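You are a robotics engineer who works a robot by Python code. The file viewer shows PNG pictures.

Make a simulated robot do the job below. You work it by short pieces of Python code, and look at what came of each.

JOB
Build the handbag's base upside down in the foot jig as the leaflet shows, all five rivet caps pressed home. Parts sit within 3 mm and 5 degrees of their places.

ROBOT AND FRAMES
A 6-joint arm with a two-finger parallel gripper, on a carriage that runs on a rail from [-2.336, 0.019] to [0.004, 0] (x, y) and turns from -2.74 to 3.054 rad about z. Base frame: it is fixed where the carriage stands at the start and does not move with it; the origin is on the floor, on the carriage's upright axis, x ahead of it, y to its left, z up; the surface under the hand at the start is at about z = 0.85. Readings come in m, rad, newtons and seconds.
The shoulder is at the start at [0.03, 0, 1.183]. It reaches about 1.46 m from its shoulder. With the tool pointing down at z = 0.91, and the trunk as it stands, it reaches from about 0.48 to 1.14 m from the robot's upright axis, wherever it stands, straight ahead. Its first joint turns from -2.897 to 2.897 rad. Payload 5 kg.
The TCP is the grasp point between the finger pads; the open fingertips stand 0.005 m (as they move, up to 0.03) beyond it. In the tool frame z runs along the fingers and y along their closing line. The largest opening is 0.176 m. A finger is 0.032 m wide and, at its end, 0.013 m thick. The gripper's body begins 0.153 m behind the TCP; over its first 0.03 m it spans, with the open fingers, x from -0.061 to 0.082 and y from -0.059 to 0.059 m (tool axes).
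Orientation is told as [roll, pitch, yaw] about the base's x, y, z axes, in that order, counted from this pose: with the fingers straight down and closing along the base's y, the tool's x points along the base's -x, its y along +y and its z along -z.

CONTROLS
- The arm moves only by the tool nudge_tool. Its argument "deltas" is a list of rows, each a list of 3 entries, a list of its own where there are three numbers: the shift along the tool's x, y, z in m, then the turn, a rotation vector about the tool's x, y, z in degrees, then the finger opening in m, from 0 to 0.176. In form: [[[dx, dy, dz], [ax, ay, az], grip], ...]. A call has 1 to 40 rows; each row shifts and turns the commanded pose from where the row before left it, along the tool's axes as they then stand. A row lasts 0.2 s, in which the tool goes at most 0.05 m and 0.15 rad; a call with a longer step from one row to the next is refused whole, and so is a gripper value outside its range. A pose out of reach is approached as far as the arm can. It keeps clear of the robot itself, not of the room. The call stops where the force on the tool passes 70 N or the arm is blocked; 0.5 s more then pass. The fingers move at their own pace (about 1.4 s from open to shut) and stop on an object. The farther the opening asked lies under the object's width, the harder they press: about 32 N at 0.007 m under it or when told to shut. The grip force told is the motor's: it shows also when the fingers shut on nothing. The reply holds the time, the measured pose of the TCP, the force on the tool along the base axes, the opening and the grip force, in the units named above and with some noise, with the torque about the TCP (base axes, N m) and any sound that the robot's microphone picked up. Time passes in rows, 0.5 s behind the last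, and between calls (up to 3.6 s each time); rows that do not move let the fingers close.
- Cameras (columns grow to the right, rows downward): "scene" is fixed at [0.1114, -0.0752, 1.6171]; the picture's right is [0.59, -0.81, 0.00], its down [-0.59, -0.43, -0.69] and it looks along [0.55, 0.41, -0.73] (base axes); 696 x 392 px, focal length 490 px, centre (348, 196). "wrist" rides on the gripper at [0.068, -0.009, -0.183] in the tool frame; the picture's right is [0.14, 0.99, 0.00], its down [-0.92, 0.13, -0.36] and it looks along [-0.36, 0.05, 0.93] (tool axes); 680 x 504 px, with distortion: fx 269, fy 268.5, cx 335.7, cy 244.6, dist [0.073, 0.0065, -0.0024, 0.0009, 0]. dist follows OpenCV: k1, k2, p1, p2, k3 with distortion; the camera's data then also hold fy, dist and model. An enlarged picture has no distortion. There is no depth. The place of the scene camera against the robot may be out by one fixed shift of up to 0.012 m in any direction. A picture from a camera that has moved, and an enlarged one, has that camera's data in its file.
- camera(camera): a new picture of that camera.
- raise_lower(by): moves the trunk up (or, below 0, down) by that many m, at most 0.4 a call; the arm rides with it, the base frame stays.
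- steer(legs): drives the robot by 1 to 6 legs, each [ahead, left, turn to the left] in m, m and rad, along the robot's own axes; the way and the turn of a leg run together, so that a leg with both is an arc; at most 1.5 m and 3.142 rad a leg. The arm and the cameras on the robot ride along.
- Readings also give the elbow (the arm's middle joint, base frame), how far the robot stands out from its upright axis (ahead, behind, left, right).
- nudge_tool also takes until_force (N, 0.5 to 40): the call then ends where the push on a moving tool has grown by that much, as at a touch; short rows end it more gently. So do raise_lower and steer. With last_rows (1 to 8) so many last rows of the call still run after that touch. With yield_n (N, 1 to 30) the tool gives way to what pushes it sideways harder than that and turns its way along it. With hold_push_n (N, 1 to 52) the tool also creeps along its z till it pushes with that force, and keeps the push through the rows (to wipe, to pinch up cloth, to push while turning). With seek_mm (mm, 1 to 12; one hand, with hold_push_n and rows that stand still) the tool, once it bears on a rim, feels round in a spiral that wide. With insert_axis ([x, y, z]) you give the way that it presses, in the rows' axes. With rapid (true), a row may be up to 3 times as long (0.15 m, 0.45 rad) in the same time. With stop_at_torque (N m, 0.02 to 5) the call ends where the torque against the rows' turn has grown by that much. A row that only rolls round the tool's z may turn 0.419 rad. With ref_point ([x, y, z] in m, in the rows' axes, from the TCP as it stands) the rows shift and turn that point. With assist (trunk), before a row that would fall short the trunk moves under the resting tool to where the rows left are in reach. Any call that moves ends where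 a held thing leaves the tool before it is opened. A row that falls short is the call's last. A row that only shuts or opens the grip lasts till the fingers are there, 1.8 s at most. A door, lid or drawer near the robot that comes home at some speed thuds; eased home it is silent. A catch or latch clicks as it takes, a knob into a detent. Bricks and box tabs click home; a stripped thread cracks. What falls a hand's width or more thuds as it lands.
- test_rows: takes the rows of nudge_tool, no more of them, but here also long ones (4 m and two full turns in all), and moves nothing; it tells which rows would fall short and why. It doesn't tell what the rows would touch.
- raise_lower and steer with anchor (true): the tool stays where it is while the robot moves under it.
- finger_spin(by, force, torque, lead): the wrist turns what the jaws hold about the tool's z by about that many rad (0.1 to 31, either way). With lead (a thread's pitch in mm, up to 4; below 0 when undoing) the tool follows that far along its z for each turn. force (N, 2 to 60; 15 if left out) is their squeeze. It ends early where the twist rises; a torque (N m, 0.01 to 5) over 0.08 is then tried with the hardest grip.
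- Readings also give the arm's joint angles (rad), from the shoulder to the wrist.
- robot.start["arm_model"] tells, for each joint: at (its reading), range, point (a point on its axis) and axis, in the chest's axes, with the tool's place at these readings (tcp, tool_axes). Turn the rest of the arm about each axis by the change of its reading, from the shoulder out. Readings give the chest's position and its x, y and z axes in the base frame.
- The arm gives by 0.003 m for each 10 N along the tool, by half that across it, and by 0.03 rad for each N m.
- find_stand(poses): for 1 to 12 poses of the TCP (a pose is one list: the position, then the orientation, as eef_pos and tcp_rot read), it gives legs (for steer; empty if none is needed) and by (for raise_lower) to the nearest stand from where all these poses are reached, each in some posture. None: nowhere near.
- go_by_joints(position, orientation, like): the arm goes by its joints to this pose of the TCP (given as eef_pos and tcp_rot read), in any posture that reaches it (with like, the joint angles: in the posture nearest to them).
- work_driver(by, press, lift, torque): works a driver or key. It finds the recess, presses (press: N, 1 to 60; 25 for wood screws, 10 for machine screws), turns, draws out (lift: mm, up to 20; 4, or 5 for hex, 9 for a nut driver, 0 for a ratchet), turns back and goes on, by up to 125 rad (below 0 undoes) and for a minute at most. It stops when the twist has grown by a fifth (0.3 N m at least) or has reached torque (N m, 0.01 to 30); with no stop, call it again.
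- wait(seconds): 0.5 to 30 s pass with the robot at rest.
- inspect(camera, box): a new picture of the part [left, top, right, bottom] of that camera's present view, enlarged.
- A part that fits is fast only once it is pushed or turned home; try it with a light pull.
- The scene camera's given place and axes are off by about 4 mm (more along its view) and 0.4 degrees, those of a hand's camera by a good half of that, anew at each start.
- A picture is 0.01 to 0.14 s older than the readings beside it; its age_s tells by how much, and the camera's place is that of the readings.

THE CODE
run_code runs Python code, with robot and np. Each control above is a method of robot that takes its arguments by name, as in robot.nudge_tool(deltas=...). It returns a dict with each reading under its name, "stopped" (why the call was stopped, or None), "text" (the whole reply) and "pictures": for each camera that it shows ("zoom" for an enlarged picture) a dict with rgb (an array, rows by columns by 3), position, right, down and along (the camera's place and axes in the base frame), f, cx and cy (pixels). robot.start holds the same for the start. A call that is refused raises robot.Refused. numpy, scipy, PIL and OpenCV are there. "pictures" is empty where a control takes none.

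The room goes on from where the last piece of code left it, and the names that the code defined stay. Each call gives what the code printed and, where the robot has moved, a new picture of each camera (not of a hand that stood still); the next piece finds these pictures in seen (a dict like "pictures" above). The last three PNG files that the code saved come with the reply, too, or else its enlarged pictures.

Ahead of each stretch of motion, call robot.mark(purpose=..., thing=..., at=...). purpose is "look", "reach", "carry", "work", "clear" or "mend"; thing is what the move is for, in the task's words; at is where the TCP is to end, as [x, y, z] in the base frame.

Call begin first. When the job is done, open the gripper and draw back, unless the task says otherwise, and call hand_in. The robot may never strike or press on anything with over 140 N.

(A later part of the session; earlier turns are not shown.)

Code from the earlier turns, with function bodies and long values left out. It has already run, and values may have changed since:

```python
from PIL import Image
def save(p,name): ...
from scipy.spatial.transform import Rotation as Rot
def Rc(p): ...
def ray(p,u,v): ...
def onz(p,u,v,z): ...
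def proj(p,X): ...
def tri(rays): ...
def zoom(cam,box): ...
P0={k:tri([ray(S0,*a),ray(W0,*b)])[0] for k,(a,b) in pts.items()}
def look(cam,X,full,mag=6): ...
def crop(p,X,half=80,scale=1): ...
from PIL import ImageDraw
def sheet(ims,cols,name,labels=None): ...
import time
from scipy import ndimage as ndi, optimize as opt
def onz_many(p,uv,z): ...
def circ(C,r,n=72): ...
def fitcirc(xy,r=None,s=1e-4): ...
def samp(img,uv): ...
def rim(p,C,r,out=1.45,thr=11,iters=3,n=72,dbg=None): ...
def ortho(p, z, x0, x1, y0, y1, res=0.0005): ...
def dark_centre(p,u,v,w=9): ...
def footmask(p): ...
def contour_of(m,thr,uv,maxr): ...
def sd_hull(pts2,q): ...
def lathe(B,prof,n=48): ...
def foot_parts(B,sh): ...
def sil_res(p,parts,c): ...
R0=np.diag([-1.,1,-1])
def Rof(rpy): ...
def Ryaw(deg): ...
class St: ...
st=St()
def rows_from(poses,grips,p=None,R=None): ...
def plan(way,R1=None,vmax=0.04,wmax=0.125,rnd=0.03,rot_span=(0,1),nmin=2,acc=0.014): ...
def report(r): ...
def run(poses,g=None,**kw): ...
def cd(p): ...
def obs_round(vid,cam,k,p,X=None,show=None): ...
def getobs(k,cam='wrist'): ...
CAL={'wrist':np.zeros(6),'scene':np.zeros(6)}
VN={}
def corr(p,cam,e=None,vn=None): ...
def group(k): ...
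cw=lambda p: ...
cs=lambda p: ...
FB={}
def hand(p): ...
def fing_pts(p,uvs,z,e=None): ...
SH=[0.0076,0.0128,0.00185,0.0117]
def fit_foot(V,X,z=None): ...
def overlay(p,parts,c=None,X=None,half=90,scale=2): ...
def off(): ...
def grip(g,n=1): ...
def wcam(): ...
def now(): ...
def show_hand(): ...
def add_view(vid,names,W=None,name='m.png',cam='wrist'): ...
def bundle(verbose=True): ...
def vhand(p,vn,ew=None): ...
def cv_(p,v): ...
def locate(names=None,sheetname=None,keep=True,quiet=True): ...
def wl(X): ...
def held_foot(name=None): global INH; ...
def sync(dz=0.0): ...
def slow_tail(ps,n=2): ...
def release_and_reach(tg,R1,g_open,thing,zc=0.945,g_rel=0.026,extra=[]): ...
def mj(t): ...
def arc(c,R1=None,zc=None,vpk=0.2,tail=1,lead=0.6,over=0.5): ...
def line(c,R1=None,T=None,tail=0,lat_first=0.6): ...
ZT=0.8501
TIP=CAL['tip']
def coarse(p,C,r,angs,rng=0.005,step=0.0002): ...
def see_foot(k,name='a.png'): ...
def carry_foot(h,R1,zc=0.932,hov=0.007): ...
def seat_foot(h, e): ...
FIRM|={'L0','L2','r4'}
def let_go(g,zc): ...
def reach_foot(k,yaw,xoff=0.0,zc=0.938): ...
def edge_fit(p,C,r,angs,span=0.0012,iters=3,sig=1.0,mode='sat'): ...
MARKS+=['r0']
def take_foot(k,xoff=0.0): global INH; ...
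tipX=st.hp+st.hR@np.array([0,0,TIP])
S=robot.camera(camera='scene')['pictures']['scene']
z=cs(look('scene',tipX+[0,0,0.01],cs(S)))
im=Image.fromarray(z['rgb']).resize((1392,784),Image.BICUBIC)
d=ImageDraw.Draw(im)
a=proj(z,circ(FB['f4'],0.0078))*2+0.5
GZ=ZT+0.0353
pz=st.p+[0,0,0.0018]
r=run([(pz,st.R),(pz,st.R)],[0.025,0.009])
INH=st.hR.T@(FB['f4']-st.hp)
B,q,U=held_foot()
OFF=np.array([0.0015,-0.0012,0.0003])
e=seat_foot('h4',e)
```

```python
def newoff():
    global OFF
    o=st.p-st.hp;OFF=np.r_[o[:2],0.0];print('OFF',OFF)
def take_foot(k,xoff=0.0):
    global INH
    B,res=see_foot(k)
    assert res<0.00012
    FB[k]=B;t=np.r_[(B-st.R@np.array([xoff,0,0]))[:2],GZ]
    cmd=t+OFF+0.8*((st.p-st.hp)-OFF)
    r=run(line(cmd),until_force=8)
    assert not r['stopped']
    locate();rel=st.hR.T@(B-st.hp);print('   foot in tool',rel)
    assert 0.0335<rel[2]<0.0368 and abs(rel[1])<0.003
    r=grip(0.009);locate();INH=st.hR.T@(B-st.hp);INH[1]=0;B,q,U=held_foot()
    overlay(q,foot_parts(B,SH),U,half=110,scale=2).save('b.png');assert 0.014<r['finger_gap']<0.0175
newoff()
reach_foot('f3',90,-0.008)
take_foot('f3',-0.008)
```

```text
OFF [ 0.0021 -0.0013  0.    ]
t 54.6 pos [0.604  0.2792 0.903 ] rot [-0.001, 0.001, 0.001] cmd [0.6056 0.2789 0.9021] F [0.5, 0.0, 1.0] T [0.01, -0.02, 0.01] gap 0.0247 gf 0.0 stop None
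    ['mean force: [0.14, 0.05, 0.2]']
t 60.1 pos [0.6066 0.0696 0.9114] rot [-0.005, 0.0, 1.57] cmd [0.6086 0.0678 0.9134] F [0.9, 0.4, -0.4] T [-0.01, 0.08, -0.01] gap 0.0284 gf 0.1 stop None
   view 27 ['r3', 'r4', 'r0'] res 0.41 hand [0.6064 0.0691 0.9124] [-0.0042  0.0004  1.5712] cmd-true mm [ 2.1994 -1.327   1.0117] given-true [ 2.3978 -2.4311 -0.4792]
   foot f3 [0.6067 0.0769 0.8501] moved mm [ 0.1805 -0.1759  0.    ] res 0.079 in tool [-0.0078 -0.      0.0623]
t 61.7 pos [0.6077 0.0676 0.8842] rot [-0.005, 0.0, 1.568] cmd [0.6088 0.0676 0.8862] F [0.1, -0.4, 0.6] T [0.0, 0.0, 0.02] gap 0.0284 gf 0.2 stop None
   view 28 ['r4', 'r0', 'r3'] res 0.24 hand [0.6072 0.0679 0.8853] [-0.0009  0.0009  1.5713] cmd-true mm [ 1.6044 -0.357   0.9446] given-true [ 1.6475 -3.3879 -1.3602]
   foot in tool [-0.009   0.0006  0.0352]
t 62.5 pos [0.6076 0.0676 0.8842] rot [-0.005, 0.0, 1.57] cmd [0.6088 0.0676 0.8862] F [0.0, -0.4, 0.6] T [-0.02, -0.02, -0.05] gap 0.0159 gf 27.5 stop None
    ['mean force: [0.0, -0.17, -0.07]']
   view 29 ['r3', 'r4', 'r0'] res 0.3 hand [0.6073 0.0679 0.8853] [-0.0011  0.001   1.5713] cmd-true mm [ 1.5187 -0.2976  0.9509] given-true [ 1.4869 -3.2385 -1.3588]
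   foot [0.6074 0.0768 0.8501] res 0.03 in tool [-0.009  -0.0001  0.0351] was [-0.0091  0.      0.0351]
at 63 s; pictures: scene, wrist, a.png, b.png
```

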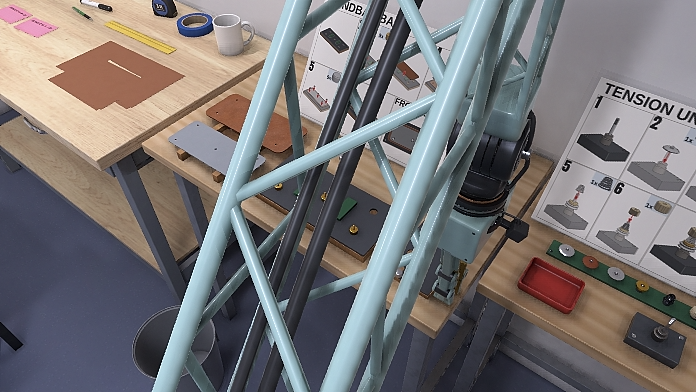

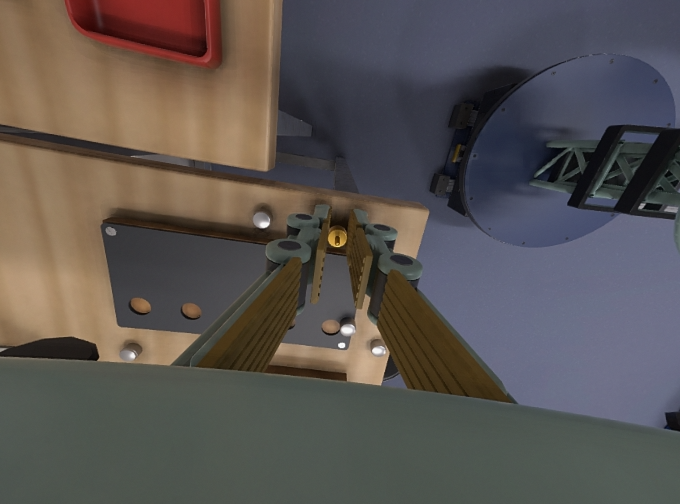

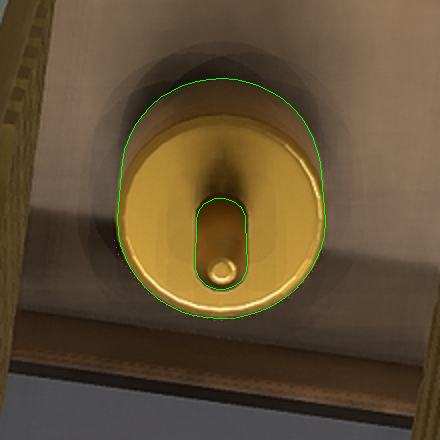

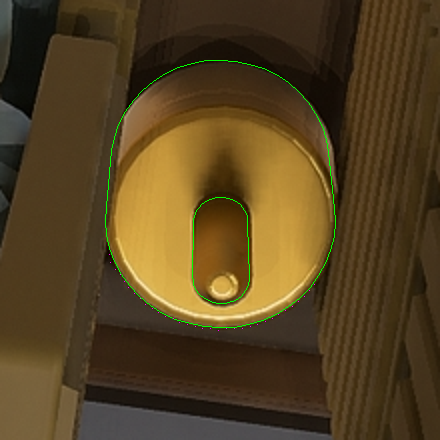

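```python
t0=time.time();ZZ=bundle();print(time.time()-t0)
OFF=np.array([0.0017,-0.0006,0.0005])
e=carry_foot('h3',Ryaw(90),zc=0.935,hov=0.007)
B,q,U=held_foot();overlay(q,foot_parts(B,SH)+[circ(P0['h3'],0.0083)],U,half=110,scale=3).save('a.png')
```

```text
wrist [ 3.8545 -0.9612  2.1875 -2.6317  0.3419  0.3795] sd [0.5509 0.6487 1.1443 0.303  0.9644 2.2173]
scene [-2.9291  1.6821  7.6623  0.8645 -3.9546 -0.788 ] tip 0.027271434390641728
{'board': 0.8725, 'jig': 0.8709, 'leath': 0.873, 'rack': 0.8609}
rms px 0.0706671738710279 max 0.27143031318044436 (8, 'h3')
  view 1 vis [0.5435 0.3861 0.9251] vis-given mm [-1.1359  0.0364 -0.5169] mrad [ 0.0669 -0.199   0.2881]
  view 0 vis [0.5895 0.4543 1.1164] vis-given mm [-0.2803 -0.1057  0.7881] mrad [0.5896 0.2595 0.8547]
  view 2 vis [0.5486 0.3861 0.8842] vis-given mm [ 0.4934 -0.4022 -0.467 ] mrad [0.1859 0.1122 0.0291]
  view 3 vis [0.6161 0.4777 0.9114] vis-given mm [-0.9689 -0.4177  0.3505] mrad [-1.411   2.412   1.6025]
  view 4 vis [0.6166 0.4812 0.908 ] vis-given mm [-0.4092  0.3822 -0.6729] mrad [-0.7832  0.12   -0.5848]
  view 5 vis [0.6168 0.481  0.9079] vis-given mm [-0.0822  0.27   -0.9581] mrad [-0.0511 -0.0929 -0.475 ]
  view 6 vis [0.6148 0.4808 0.9063] vis-given mm [0.3889 0.4527 0.4036] mrad [ 1.4293 -0.9752  1.5623]
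  view 7 vis [0.6156 0.48   0.9021] vis-given mm [-0.436   0.0983 -1.3605] mrad [ 0.3541 -0.5474 -1.279 ]
  view 8 vis [0.7746 0.27   0.8848] vis-given mm [ 0.2521 -0.2219  0.6262] mrad [2.039  0.2327 0.3264]
  view 9 vis [0.8204 0.303  0.9116] vis-given mm [-0.0158 -0.3549  0.9373] mrad [-0.7643  0.047  -0.9489]
  view 10 vis [0.8223 0.3063 0.8841] vis-given mm [ 0.1807 -0.4544 -1.4401] mrad [0.0606 0.1146 0.2756]
  view 11 vis [0.8224 0.3064 0.8843] vis-given mm [ 0.2177 -0.4238 -1.1825] mrad [ 0.0475 -0.0166  0.0825]
  view 12 vis [0.6753 0.4789 0.9137] vis-given mm [0.8151 0.4133 0.2369] mrad [ 0.1818 -0.364   0.2198]
  view 13 vis [0.6758 0.4792 0.9075] vis-given mm [0.7065 0.1245 0.1854] mrad [-1.0992  0.2736 -0.6104]
  view 14 vis [0.6762 0.4795 0.9025] vis-given mm [-0.0628 -0.926  -0.5287] mrad [-0.3784  0.6555  0.2179]
  view 15 vis [0.5491 0.0752 0.9136] vis-given mm [-0.143  -0.1054  1.3775] mrad [ 0.1427 -0.446   0.1742]
  view 16 vis [0.5494 0.0753 0.8848] vis-given mm [1.0661 0.5002 0.2598] mrad [ 0.1129 -0.1284 -0.1214]
  view 17 vis [0.5494 0.0752 0.8844] vis-given mm [ 1.0183  0.4236 -0.1696] mrad [ 0.0517 -0.0964 -0.0413]
  view 18 vis [0.6473 0.3799 0.918 ] vis-given mm [ 0.0997 -0.6517  0.3033] mrad [0.3826 0.0242 0.338 ]
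  view 19 vis [0.6467 0.3804 0.908 ] vis-given mm [-0.4319 -0.229  -0.6945] mrad [ 0.6038 -0.7151 -0.2634]
  view 20 vis [0.6477 0.3794 0.9025] vis-given mm [ 0.4646  0.8381 -0.8613] mrad [-0.3306 -0.0889  0.178 ]
  view 21 vis [0.5582 0.1132 0.9122] vis-given mm [-1.8461  0.3208  0.4504] mrad [ 0.4232  0.3686 -0.3291]
  view 22 vis [0.557  0.1105 0.8829] vis-given mm [ 0.5484 -0.7063  0.1406] mrad [ 0.0959  0.0263 -0.4529]
  view 23 vis [0.5569 0.1104 0.8854] vis-given mm [ 0.3146 -1.5051 -0.1335] mrad [-0.456  -0.173   0.0127]
  view 24 vis [0.6019 0.2798 0.9132] vis-given mm [0.2168 0.2766 0.3786] mrad [-0.7021 -0.5987  0.201 ]
  view 25 vis [0.6029 0.28   0.9094] vis-given mm [ 0.1023 -0.3254 -0.5074] mrad [ 0.488   0.3725 -0.6141]
  view 26 vis [0.6034 0.2796 0.9029] vis-given mm [0.1151 0.6588 0.9883] mrad [-0.4886  0.0809 -0.2673]
  view 27 vis [0.6075 0.0668 0.9122] vis-given mm [-1.2154  0.1716  0.2907] mrad [ 0.0833  0.7637 -0.5151]
  view 28 vis [0.6085 0.0657 0.8847] vis-given mm [-0.334   1.1404  0.8338] mrad [ 0.2997 -0.3411  0.3229]
  view 29 vis [0.6087 0.0657 0.8847] vis-given mm [-0.1446  1.0104  0.7777] mrad [ 0.2798 -0.5231  0.3927]
B0 [0.6191 0.6797 0.8725]; B1 [0.6525 0.5796 0.8726]; B2 [0.5845 0.58   0.8725]; B3 [0.6537 0.7794 0.8725]; B4 [0.5857 0.7798 0.8725]; L0 [0.7491 0.679  0.873 ]; L1 [0.7825 0.5788 0.873 ]; L2 [0.7145 0.5792 0.873 ]; h0 [0.6476 0.3794 0.8709]; h1 [0.6824 0.4791 0.8709]; h2 [0.6145 0.4797 0.8709]; h3 [0.6807 0.2791 0.8709]; h4 [0.6128 0.2797 0.8709]; r0 [0.6018 0.1647 0.8609]; r1 [0.6438 0.1644 0.8609]; r2 [0.6858 0.164  0.8609]; r3 [0.7278 0.1637 0.8609]; r4 [0.7698 0.1633 0.8609]; scr [0.5908 0.518  0.8717]; 
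14.025720596313477
t 65.8 pos [0.6807 0.2702 0.9119] rot [-0.005, -0.002, 1.57] cmd [0.6824 0.2695 0.9136] F [0.2, -0.6, 0.0] T [0.0, 0.0, -0.03] gap 0.0159 gf 27.0 stop None
    ['mean force: [0.33, 0.27, -0.36]']
   view 30 ['r1', 'r2', 'r3', 'r4', 'r0'] res 0.34 hand [0.6813 0.2682 0.9118] [-0.004 -0.     1.57 ] cmd-true mm [1.0188 1.2683 1.7915] given-true [ 1.0323  0.0747 -0.6343]
   foot [0.6815 0.2781 0.8767] res 0.042 in tool [-0.0099 -0.      0.0351] was [-0.009  -0.0001  0.0351]
to pocket mm [-0.7527  0.949  -5.7094]
   foot [0.6815 0.2781 0.8767] res 0.029 in tool [-0.0099 -0.      0.0351] was [-0.0099 -0.      0.0351]
at 66 s; pictures: scene, wrist, a.png
```

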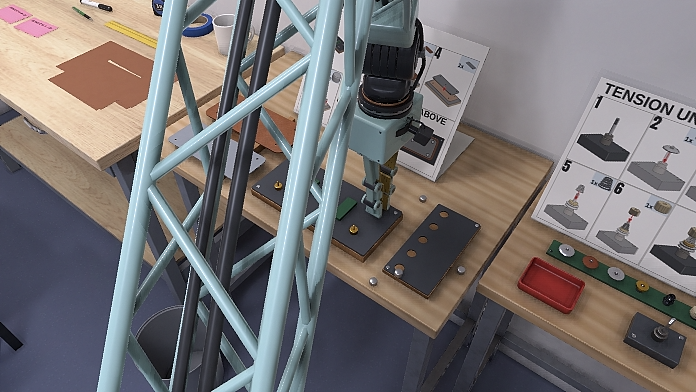

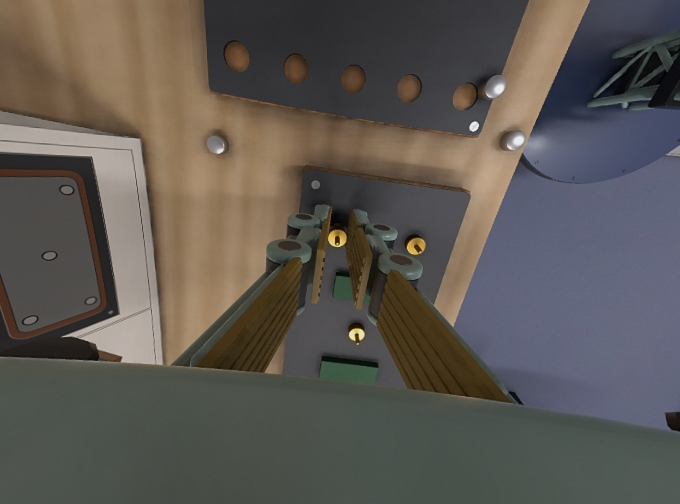

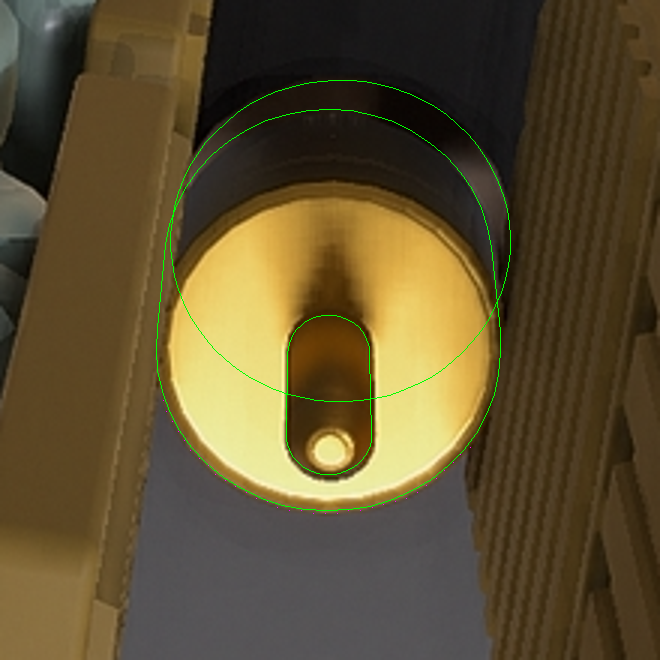

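```python
ZT=ZZ['jig']-0.0219;TIP=CAL['tip'];INH[2]=0.0357;MARKS.remove('h3');FIRM|={'r0'}
B,q,U=held_foot();e=P0['h3']-B
OFF=np.array([0.0012,0.001,0.001])
e=seat_foot('h3',e)
```

```text
foot [0.6815 0.2784 0.8761] res 0.046 in tool [-0.0101  0.      0.0357] was [-0.0099 -0.      0.0357]
t 67.0 pos [0.6797 0.2707 0.9085] rot [-0.005, 0.0, 1.57] cmd [0.6817 0.2701 0.9094] F [0.2, 0.4, -0.5] T [-0.04, -0.02, 0.03] gap 0.0159 gf 27.6 stop None
   view 31 ['r1', 'r2', 'r3', 'r4', 'r0'] res 0.48 hand [0.6815 0.2683 0.9079] [-0.0036  0.0011  1.5701] cmd-true mm [0.2736 1.8147 1.5775] given-true [ 1.4948 -0.413   1.1275]
   foot [0.6816 0.2784 0.8721] res 0.04 in tool [-0.0101  0.      0.0357] was [-0.0101  0.      0.0357]
to pocket mm [-0.8335  0.7032 -1.2027]
t 68.6 pos [0.6794 0.2705 0.9018] rot [-0.003, 0.0, 1.57] cmd [0.6809 0.2708 0.9094] F [-0.7, 0.0, 6.7] T [0.03, 0.0, -0.01] gap 0.0159 gf 27.1 stop None
    ['mean force: [-0.23, 0.1, 0.94]']
   view 32 ['r1', 'r2', 'r3', 'r4', 'r0'] res 0.41 hand [0.6803 0.2686 0.9023] [-0.0025 -0.0003  1.5701] cmd-true mm [0.6192 2.1964 7.1289] given-true [ 0.6482 -1.2989  0.1739]
   foot [0.6804 0.2788 0.8666] res 0.035 in tool [-0.0101 -0.      0.0357] was [-0.0101  0.      0.0357]
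to pocket mm [0.3555 0.3218 4.3347]
at 69 s; pictures: scene, wrist, a.png
```

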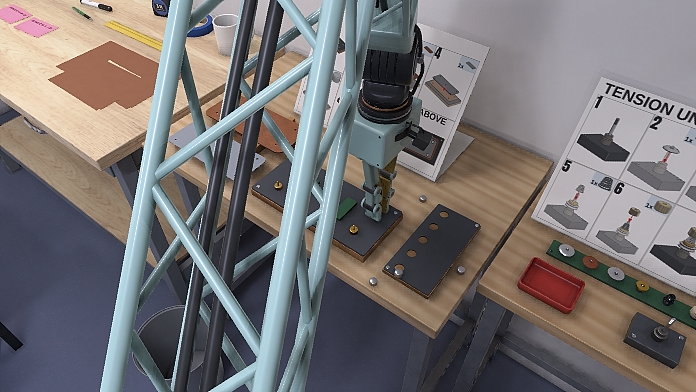

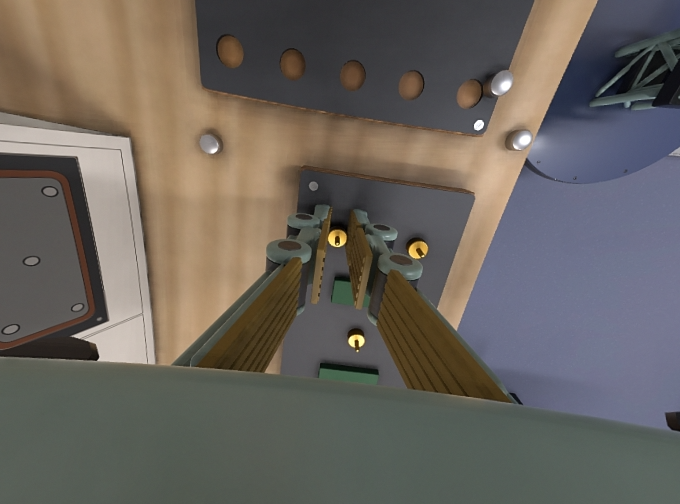

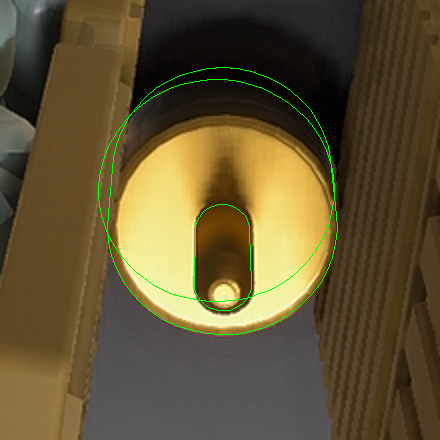

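```python
newoff();OFF[1]=0.0015
P0['L3']=2*P0['L0']-P0['L2'];P0['L4']=2*P0['L0']-P0['L1'];MARKS+=['L3','L4'];FIRM|={'L1','B3','B4'}
def axis_yaw(p):  # direction of the long axis of a hole pattern, as a turn from +y
    v=(P0[p+'3']-P0[p+'1'])+(P0[p+'4']-P0[p+'2']);v=v*np.sign(v[1]);return np.degrees(np.arctan2(-v[0],v[1]))
print(axis_yaw('L'),axis_yaw('B'),axis_yaw('h'))
let_go(0.025,0.94);st.thing='leather'
t=np.r_[P0['L0'][:2],0.917];R1=Ryaw(90+axis_yaw('L'))
robot.mark(purpose='reach',thing='leather panel',at=[float(x) for x in np.r_[t[:2],0.886]])
ps=arc(t+OFF,R1,0.94,vpk=0.235,lead=0.7,over=0.9,tail=1)
gs=[0.025]*4+list(np.linspace(0.025,0.124,8)[1:]);gs+=[0.124]*(len(ps)-len(gs))
r=run(ps,gs);locate(sheetname='m.png')
```

```text
OFF [0.0006 0.0022 0.    ]
-0.34350732788307414 -0.34316758313901363 -0.4845280228813933
t 69.8 pos [0.6793 0.2705 0.9018] rot [-0.005, -0.002, 1.57] cmd [0.6809 0.2708 0.9011] F [0.1, 0.1, 0.0] T [0.02, 0.02, 0.02] gap 0.0248 gf 0.1 stop None
    ['mean force: [0.04, -0.14, 0.17]']
t 74.2 pos [0.7488 0.6801 0.9155] rot [0.001, 0.005, 1.566] cmd [0.7497 0.6805 0.917 ] F [-0.9, -0.1, -0.3] T [-0.04, -0.05, 0.02] gap 0.1236 gf 0.0 stop None
   view 33 ['B0', 'B1', 'B2', 'B3', 'L0', 'L1', 'L2', 'L3', 'L4'] res 0.53 hand [0.7494 0.6788 0.9161] [0.0028 0.0044 1.5672] cmd-true mm [0.3373 1.7371 0.9389] given-true [ 1.6475  0.4184 -0.1144]
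at 74 s; pictures: scene, wrist, m.png
```

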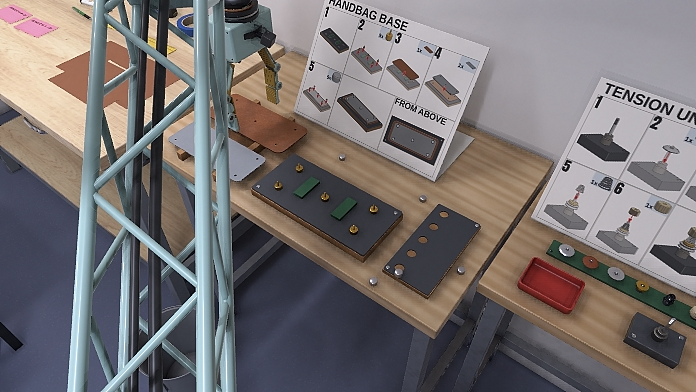

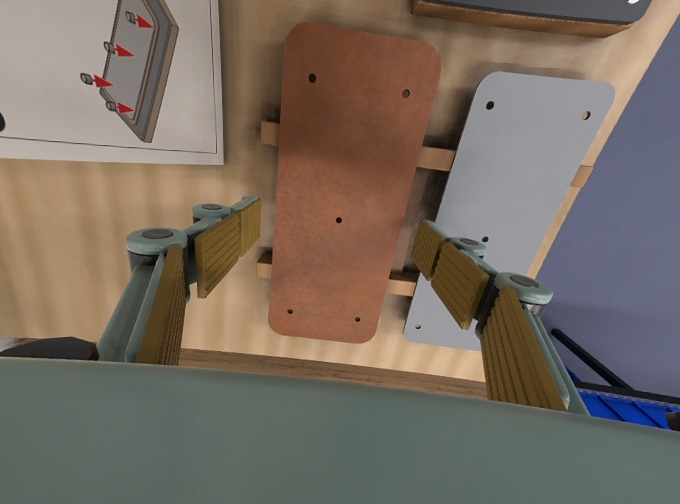

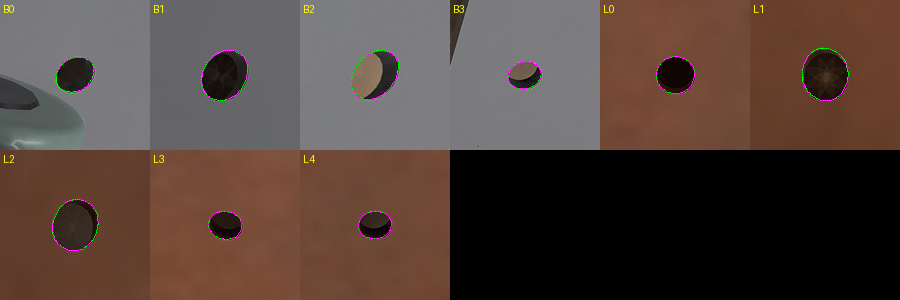

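```python
ZZ=bundle(False);print(ZZ,CAL);ZJ=ZZ['jig'];ZT=ZJ-0.0219;TIP=CAL['tip']
st.vn=VN[st.vid];st.hp,st.hR=vhand(st.W,st.vn)
S=robot.camera(camera='scene')['pictures']['scene'];ims=[];STEM={}
for k in ['h0','h1','h2','h3','h4']:
    q=cs(look('scene',P0[k]+[0,0,0.008],cs(S)));X0=P0[k]-[0,0,0.0045]
    c=contour_of(footmask(q),0.5,proj(q,P0[k]+[0,0,0.006]),90)
    c=c[c[:,1]<proj(q,P0[k]+[0,0,0.005])[1]]
    B,e_=fit_foot([(q,c)],X0,X0[2]);STEM[k]=B;print(k,(B-P0[k])*1e3,round(e_,2))
    ims.append(overlay(q,foot_parts(B,SH)+[circ(P0[k],0.0083)],c,half=55,scale=2.4))
sheet(ims,5,'a.png')
zl=corr(zoom('wrist',[240,180,300,250]),'wrist',None,st.vn);zr=corr(zoom('wrist',[390,200,450,270]),'wrist',None,st.vn)
Image.fromarray(np.hstack([zl['rgb'],zr['rgb']])).save('b.png')
zz=corr(zoom('wrist',[230,10,640,365]),'wrist',None,st.vn);ortho(zz,ZZ['leath'],0.56,0.83,0.53,0.83,0.0003).save('c.png')
```

```text
{'board': np.float64(0.8724223276639456), 'jig': np.float64(0.8708165814121621), 'leath': np.float64(0.8729050700207088), 'rack': np.float64(0.8607793823467726)} {'wrist': array([ 0.0038, -0.0008,  0.0015, -0.0025,  0.0007,  0.0006]), 'scene': array([-0.0029,  0.0013,  0.0071,  0.0006, -0.0042, -0.0007]), 'tip': np.float64(0.02680259466118785)}
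h0 [-0.3678 -0.0885 -4.5   ] 0.18
h1 [-0.5792 -0.0239 -4.5   ] 0.19
h2 [-0.6041  0.0413 -4.5   ] 0.22
h3 [-0.6391 -0.5936 -4.5   ] 0.16
h4 [-0.0964 -0.1195 -4.5   ] 0.16
at 74 s; pictures: a.png, b.png, c.png
```

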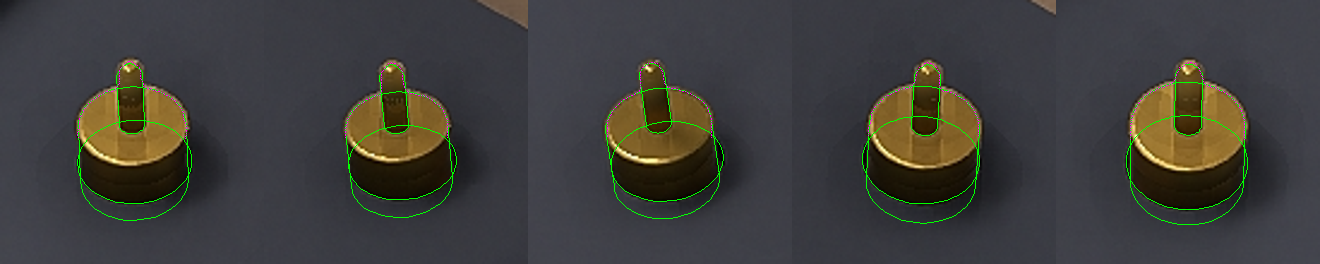

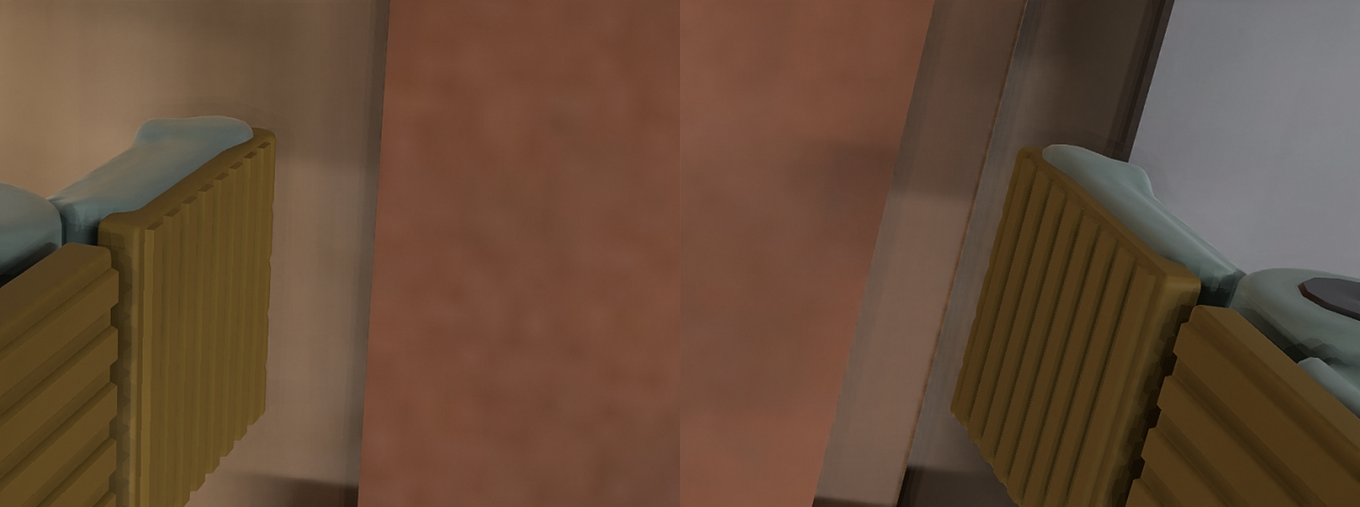

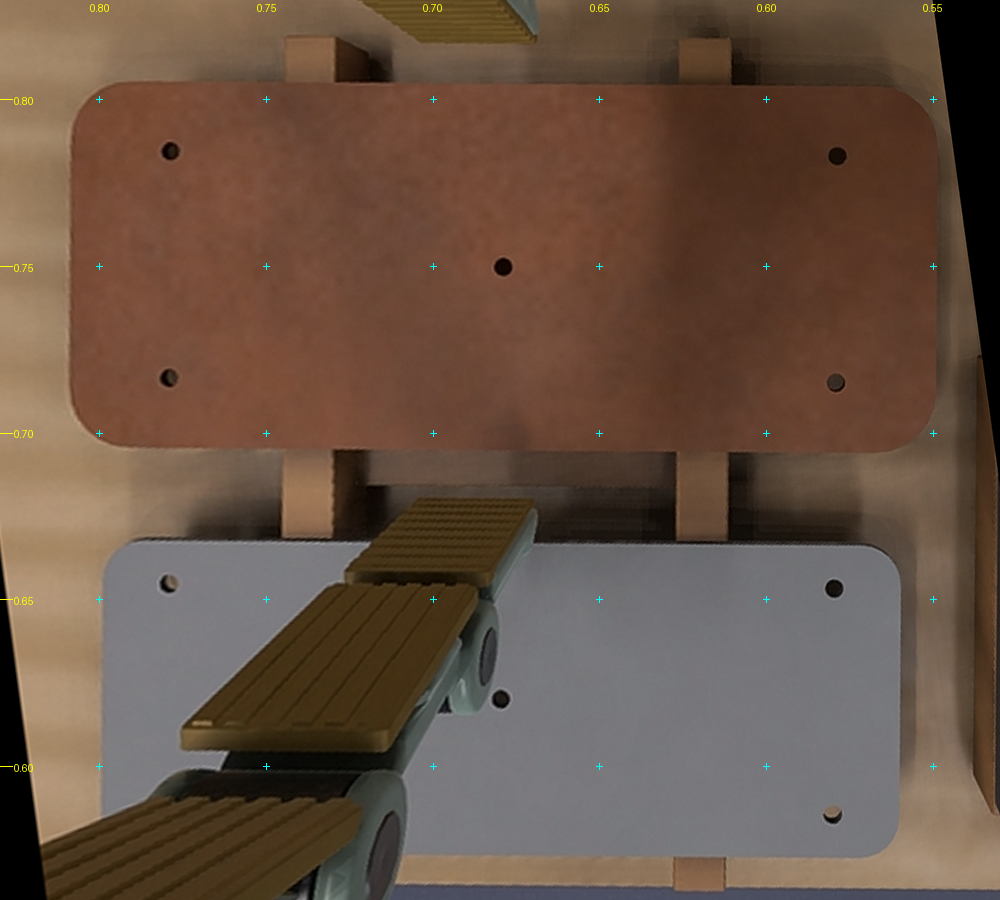

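```python
def tool_ray(q,uv):
    o,d=ray(q,*uv);return st.hR.T@(o-st.hp),st.hR.T@d
for zt in (0.012,0.015,0.018,0.021):
    pp=[(lambda o,d:o+d*(zt-o[2])/d[2])(*tool_ray(q,uv)) for q,uv in ((zl,(275,133)),(zl,(265,411)),(zr,(337,152)),(zr,(271,412)))]
    print(zt,np.array(pp)[:,:2].ravel(),'gap',pp[2][1]-pp[0][1],pp[3][1]-pp[1][1])
save(wl([0.68,0.62,0.865]),'a.png');save(wl([0.68,0.73,0.865]),'b.png')
save(zoom('scene',[215,125,275,175]),'c.png')
```

```text
0.012 [ 0.0164 -0.0592 -0.0134 -0.0591  0.0158  0.0583 -0.0139  0.0586] gap 0.1175428400767944 0.1177081702985938
0.015 [ 0.0157 -0.06   -0.0146 -0.0598  0.015   0.0594 -0.0151  0.0597] gap 0.11935577823470386 0.11952365844991467
0.018 [ 0.0149 -0.0607 -0.0158 -0.0606  0.0143  0.0605 -0.0163  0.0608] gap 0.12116871639261334 0.12133914660123558
0.021 [ 0.0142 -0.0614 -0.017  -0.0613  0.0135  0.0615 -0.0176  0.0618] gap 0.12298165455052282 0.12315463475255647
at 74 s; pictures: a.png, b.png, c.png
```

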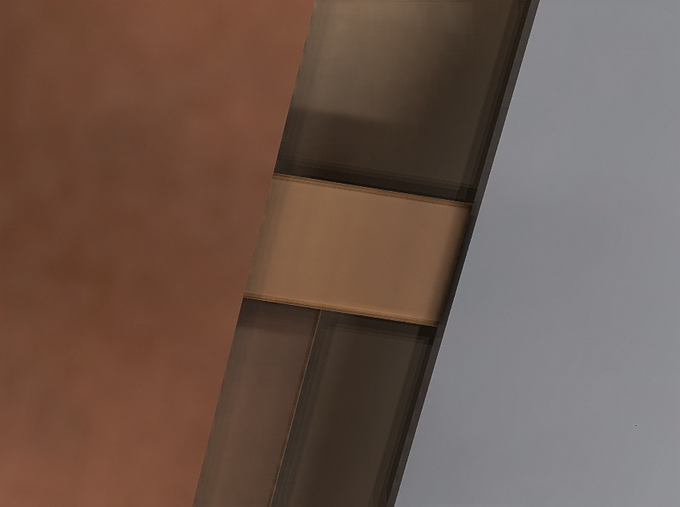

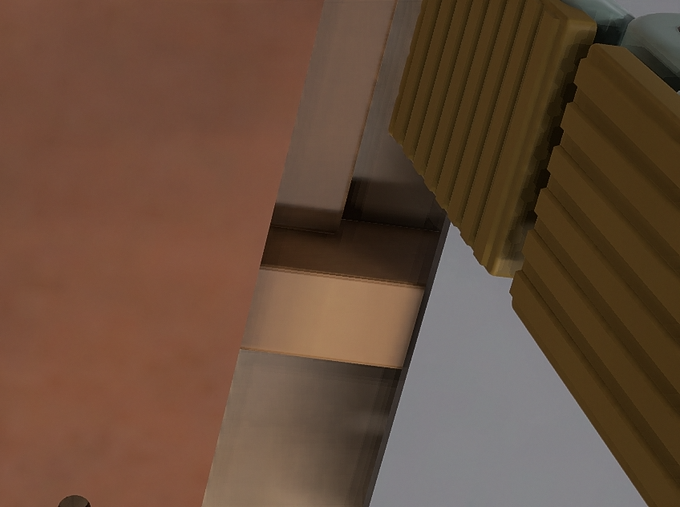

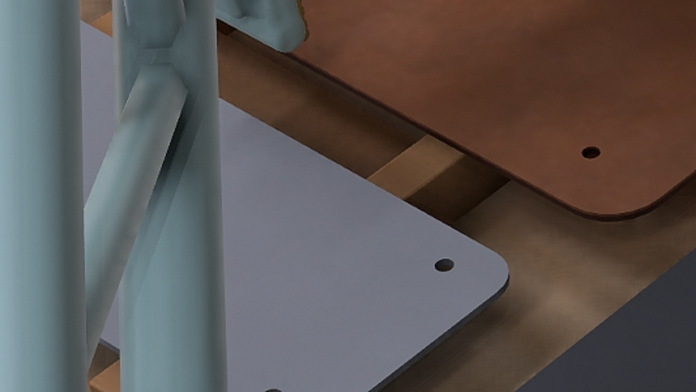

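```python
X=st.hp+st.hR@np.array([0,-0.062,0.018]);z=cs(look('scene',X,cs(S)));im=Image.fromarray(z['rgb']).resize((1392,784),Image.BICUBIC);d=ImageDraw.Draw(im)
for zz,col in ((0.014,(0,255,0)),(0.018,(255,0,0)),(0.022,(0,255,255))):
    pp=[(lambda o,d:o+d*(zz-o[2])/d[2])(*tool_ray(zl,uv)) for uv in ((275,133),(265,411))]
    a=proj(z,np.array([st.hp+st.hR@x for x in pp]))*2+0.5;d.line([tuple(a[0]),tuple(a[1])],fill=col)
im.crop((400,150,1000,600)).resize((1200,900),Image.BICUBIC).save('a.png')
```

```text
at 74 s; pictures: a.png
```

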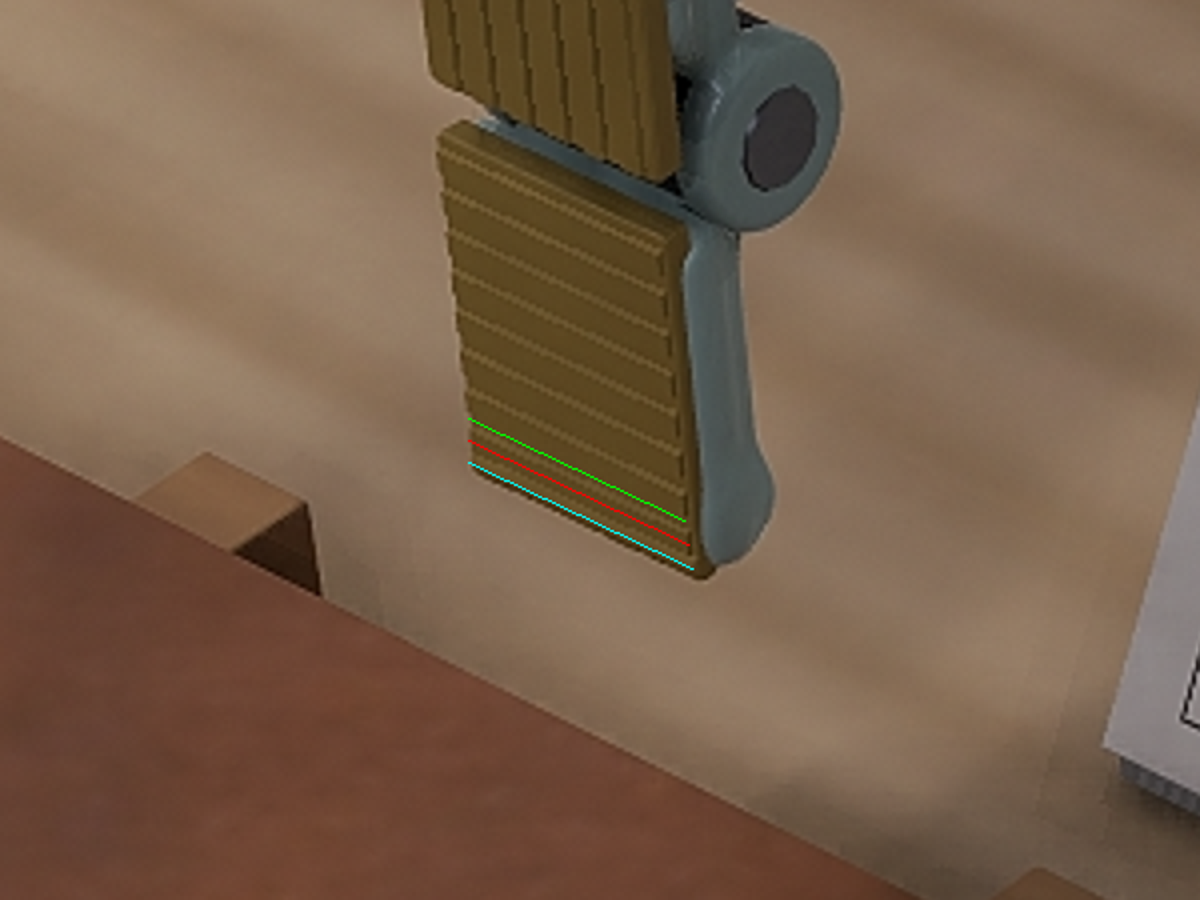

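```python
print(P0['L0'],axis_yaw('L'))
t=np.r_[P0['L0'][:2],ZZ['leath']-0.003-0.004+0.026]
o=st.p-st.hp
r=run(line(t+o,tail=1),0.122,until_force=8);assert not r['stopped']
locate(keep=False);print('L0 in tool',st.hR.T@(P0['L0']-st.hp))
rel=st.hR.T@(P0['L0']-st.hp);assert abs(rel[1])<0.002 and abs(rel[2]-0.019)<0.0015
r=grip(0.104)
save(zoom('scene',[195,85,315,165]),'a.png')
```

```text
[0.7498 0.6793 0.8729] -0.3969796713761892
t 75.9 pos [0.7494 0.6797 0.8919] rot [0.001, 0.005, 1.566] cmd [0.7492 0.6811 0.8928] F [0.2, 0.2, -0.3] T [-0.01, 0.0, -0.04] gap 0.1216 gf 0.1 stop None
   view 34 ['B0', 'B1', 'B2', 'B3', 'L0', 'L1', 'L2', 'L3', 'L4'] res 0.5 hand [0.75   0.6783 0.8929] [0.0006 0.0027 1.5671] cmd-true mm [-0.7107  2.848  -0.1742] given-true [ 0.1807  0.8258 -0.3095]
L0 in tool [-0.001   0.0001  0.02  ]
t 77.1 pos [0.7493 0.6797 0.8922] rot [0.001, 0.003, 1.566] cmd [0.7492 0.6811 0.8928] F [-0.5, -0.9, 0.0] T [-0.14, -0.02, 0.01] gap 0.1099 gf 18.0 stop None
    ['mean force: [-0.05, -0.24, 0.42]']
at 77 s; pictures: scene, wrist, a.png
```

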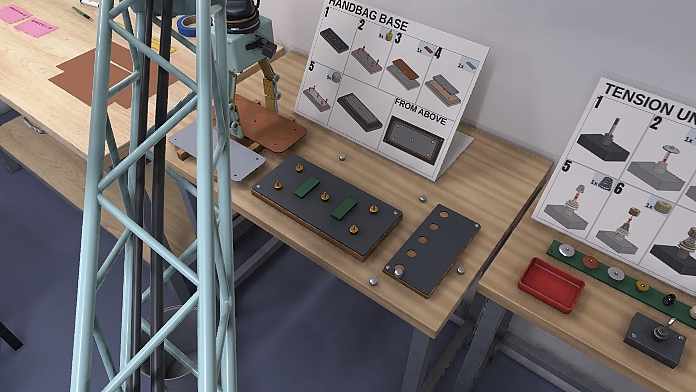

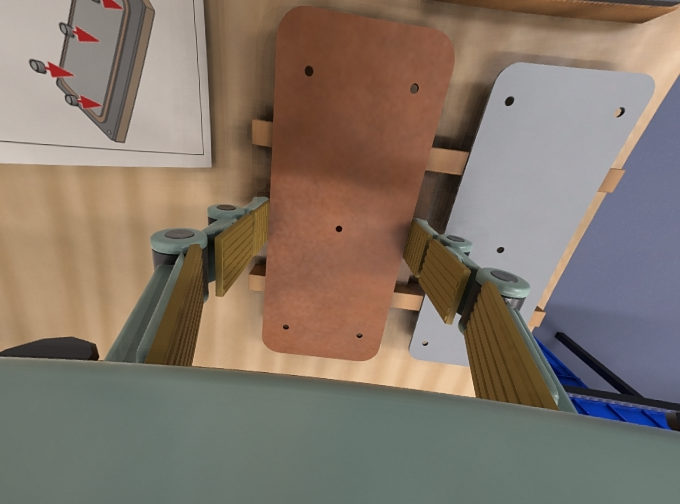

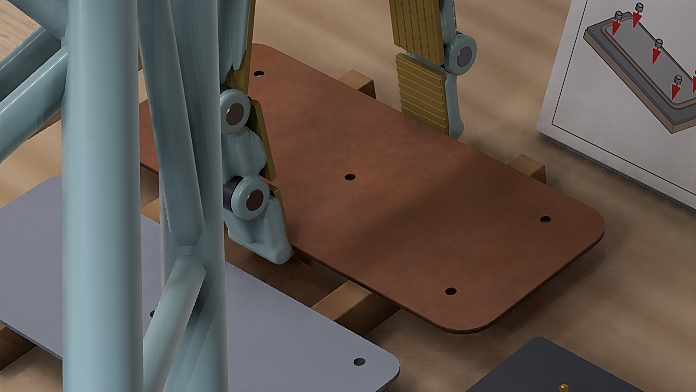

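```python
for k in ['L0','L1','L2','L3','L4']: MARKS.remove(k)
def pattern(p):
    a=np.radians(axis_yaw(p));Rz=Rot.from_euler('z',a).as_matrix();c=np.mean([P0[p+str(i)] for i in range(5)],0)
    return {p+str(i):Rz.T@(P0[p+str(i)]-c) for i in range(5)},c,Rz
PAT={};PAT['L'],cL,RL=pattern('L');print(PAT['L'],pattern('h')[0],pattern('B')[0])
def plate_pose(p,c,R,name=None,rad=0.00275):
    "pose of a held plate from its holes in the present wrist view (base frame)"
    got=[];ims=[];Q={k:wl(c+R@m) for k,m in PAT[p].items()}
    for it in range(2):
        got=[];ims=[]
        for k,m in PAT[p].items():
            q=Q[k];X=c+R@m
            try: C,r,res,U=rim(q,X,rad,out=2.0 if it==0 else 1.6)
            except Exception: continue
            if res<0.07e-3 and abs(r/rad-1)<0.08 and len(U)>40: got.append((q,m,proj(q,C)))
            ims.append(overlay(q,[circ(C,r)],U,half=45,scale=3))
        def rs(v):
            Rn=Rot.from_rotvec(v[:3]).as_matrix()@R
            return np.concatenate([(proj(q,c+v[3:]+Rn@m)-uv)/0.3 for q,m,uv in got]+[v[:3]/0.02,v[3:]/0.005])
        o=opt.least_squares(rs,np.zeros(6),x_scale=1e-3,loss='soft_l1');R=Rot.from_rotvec(o.x[:3]).as_matrix()@R;c=c+o.x[3:]
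    print('   plate',p,len(got),'holes res',np.abs(o.fun[:-6]).max().round(2),'centre',c,'rot mrad',Rot.from_matrix(R).as_rotvec()*1e3,'in tool',st.hR.T@(c-st.hp))
    if name: sheet(ims,5,name)
    return c,R
locate(keep=False);cL,RL=plate_pose('L',cL,RL);PIN=(st.hR.T@(cL-st.hp),st.hR.T@RL)
# screws of the jig, from the scene camera
S=robot.camera(camera='scene')['pictures']['scene'];P0['scr2']=onz(cs(S),397,213.5,ZJ+0.0008)
for k in ['scr','scr2']:
    q=cs(look('scene',P0[k],cs(S)));C,r_,res,U=rim(q,np.r_[P0[k][:2],ZJ+0.0008],0.0035,out=2.0,thr=35);print(k,C,P0[k],r_,res)
    if k=='scr2':P0[k]=C
_,cJ,RJ=pattern('h');print(cJ,axis_yaw('h'))
ZS=ZJ-0.005+0.0128;ZTIP=ZS+0.0122
def hand_for(c,R):
    Rh=R@PIN[1].T;return c-Rh@PIN[0],Rh
th,Rh=hand_for(np.r_[cJ[:2],ZTIP+0.006+0.003],RJ);print(th,Rot.from_matrix(Rh@R0).as_euler('xyz'))
OFF=np.array([0.0,0.0015,0.0003])
robot.mark(purpose='carry',thing='leather panel',at=[float(x) for x in th-[0,0,0.018]])
R1=Ryaw(np.degrees(Rot.from_matrix(Rh@R0).as_euler('xyz')[2])-0.1)
r=run(arc(th+OFF,R1,0.936,vpk=0.2,lead=0.8,over=0.6,tail=3))
```

```text
{'L0': array([-0., -0., -0.]), 'L1': array([ 0.034, -0.1  , -0.   ]), 'L2': array([-0.034, -0.1  ,  0.   ]), 'L3': array([ 0.034,  0.1  , -0.   ]), 'L4': array([-0.034,  0.1  , -0.   ])} {'h0': array([-0., -0., -0.]), 'h1': array([0.034, 0.1  , 0.   ]), 'h2': array([-0.034 ,  0.1001,  0.    ]), 'h3': array([ 0.034, -0.1  , -0.   ]), 'h4': array([-0.034, -0.1  , -0.   ])} {'B0': array([-0.,  0., -0.]), 'B1': array([ 0.034, -0.1  ,  0.   ]), 'B2': array([-0.034, -0.1  , -0.   ]), 'B3': array([0.034, 0.1  , 0.   ]), 'B4': array([-0.034 ,  0.0999, -0.    ])}
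   view 35 ['B0', 'B1', 'B2', 'B3'] res 0.25 hand [0.7499 0.6784 0.8928] [0.0009 0.003  1.5677] cmd-true mm [-0.6597  2.77   -0.0314] given-true [0.1993 0.6644 0.1408]
   plate L 5 holes res 0.32 centre [0.7497 0.6794 0.8729] rot mrad [-0.0009  0.2349 -6.2517] in tool [-0.0011  0.0002  0.0199]
scr [0.5913 0.5183 0.8716] [0.5913 0.5183 0.8716] 0.0034111893304064585 5.008931460976805e-05
scr2 [0.7047 0.241  0.8716] [0.7045 0.2374 0.8716] 0.003473898788163718 4.4120872634646974e-05
[0.648  0.3796 0.8708] -0.5279764354953476
[0.6483 0.3785 0.9197] [0.0007 0.003  1.5648]
t 81.8 pos [0.6483 0.3786 0.9192] rot [0.001, 0.003, 1.566] cmd [0.6483 0.38   0.92  ] F [-0.3, -0.3, -0.8] T [0.01, -0.01, -0.01] gap 0.1099 gf 18.6 stop None
    ['mean force: [0.23, -0.22, -1.14]']
at 82 s; pictures: scene, wrist, 487_zoom.png, 489_zoom.png, 490_zoom.png
```

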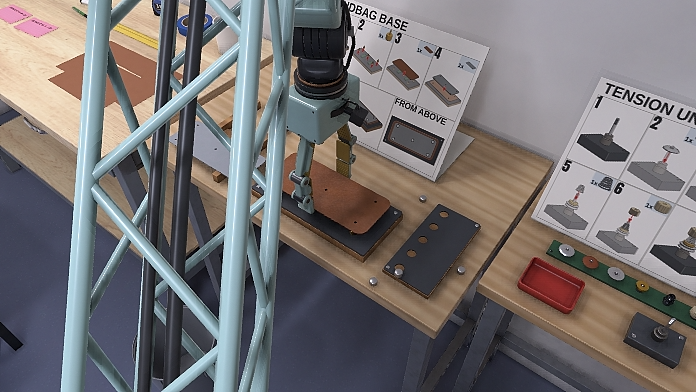

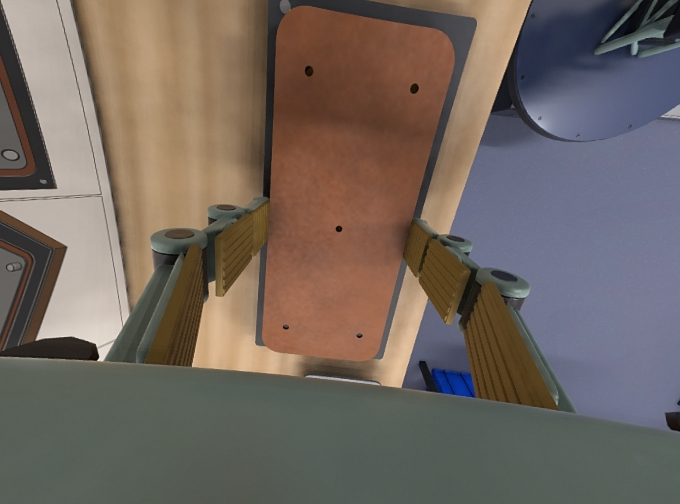

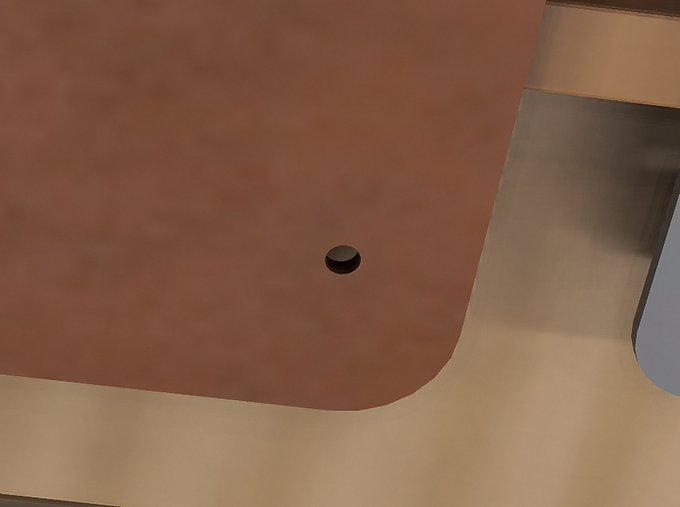

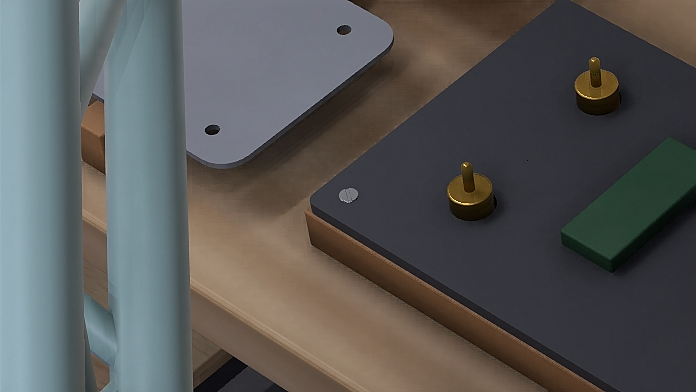

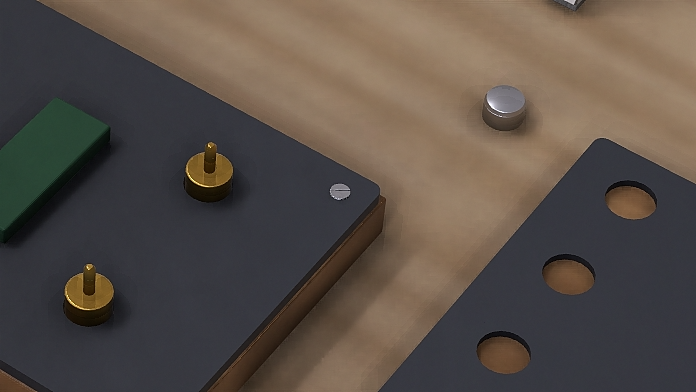

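```python
def edge_pts(q,A,Bp,n=30,span=0.003,nrm=None):
    "strongest edge across the segment A-Bp (level), returned as pixels"
    img=ndi.gaussian_filter(q['rgb'].astype(float),(0.8,0.8,0));t=np.linspace(0,1,n);s=np.linspace(-span,span,121)
    X=(A+(Bp-A)*t[:,None])[:,None]+s[None,:,None]*nrm;uv=proj(q,X.reshape(-1,3)).reshape(n,-1,2)
    H_,W_=img.shape[:2];ok=((uv[...,0]>2)&(uv[...,0]<W_-3)&(uv[...,1]>2)&(uv[...,1]<H_-3)).all(1)
    col=samp(img,uv);ch=(col[...,0]-col[...,2])/(col.sum(-1)+30);g=np.gradient(ch,axis=1)  # grey inside, warm outside
    j=g[:,3:-3].argmax(1)+3;ok&=g[np.arange(n),j]>0.002
    return uv[np.arange(n),j][ok]
S=robot.camera(camera='scene')['pictures']['scene']
# jig outline in the pattern's frame, from the first view and the scene camera
ortho(cs(zoom('scene',[290,150,410,265])),ZJ,0.565,0.73,0.215,0.40,0.0002).save('a.png')
wcam();st.vn=np.zeros(6);st.hp,st.hR=vhand(st.W,st.vn)
cL,RL=plate_pose('L',st.hp+st.hR@PIN[0],st.hR@PIN[1])
ims=[]
for k in ['L1','L2','L0']:
    X=cL+RL@PAT['L'][k];q=wl(X);im=crop(q,X,40,4)[0];ims.append(Image.fromarray((255*(np.array(im)/255.)**0.55).astype(np.uint8)))
sheet(ims,3,'b.png')
ortho(corr(zoom('wrist',[235,0,500,375]),'wrist'),ZJ,0.55,0.75,0.21,0.55,0.0003).save('c.png')
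```

```text
plate L 5 holes res 0.25 centre [0.6504 0.3777 0.899 ] rot mrad [-0.7307  0.3109 -6.5101] in tool [-0.0011  0.0002  0.0198]
at 82 s; pictures: a.png, b.png, c.png
```

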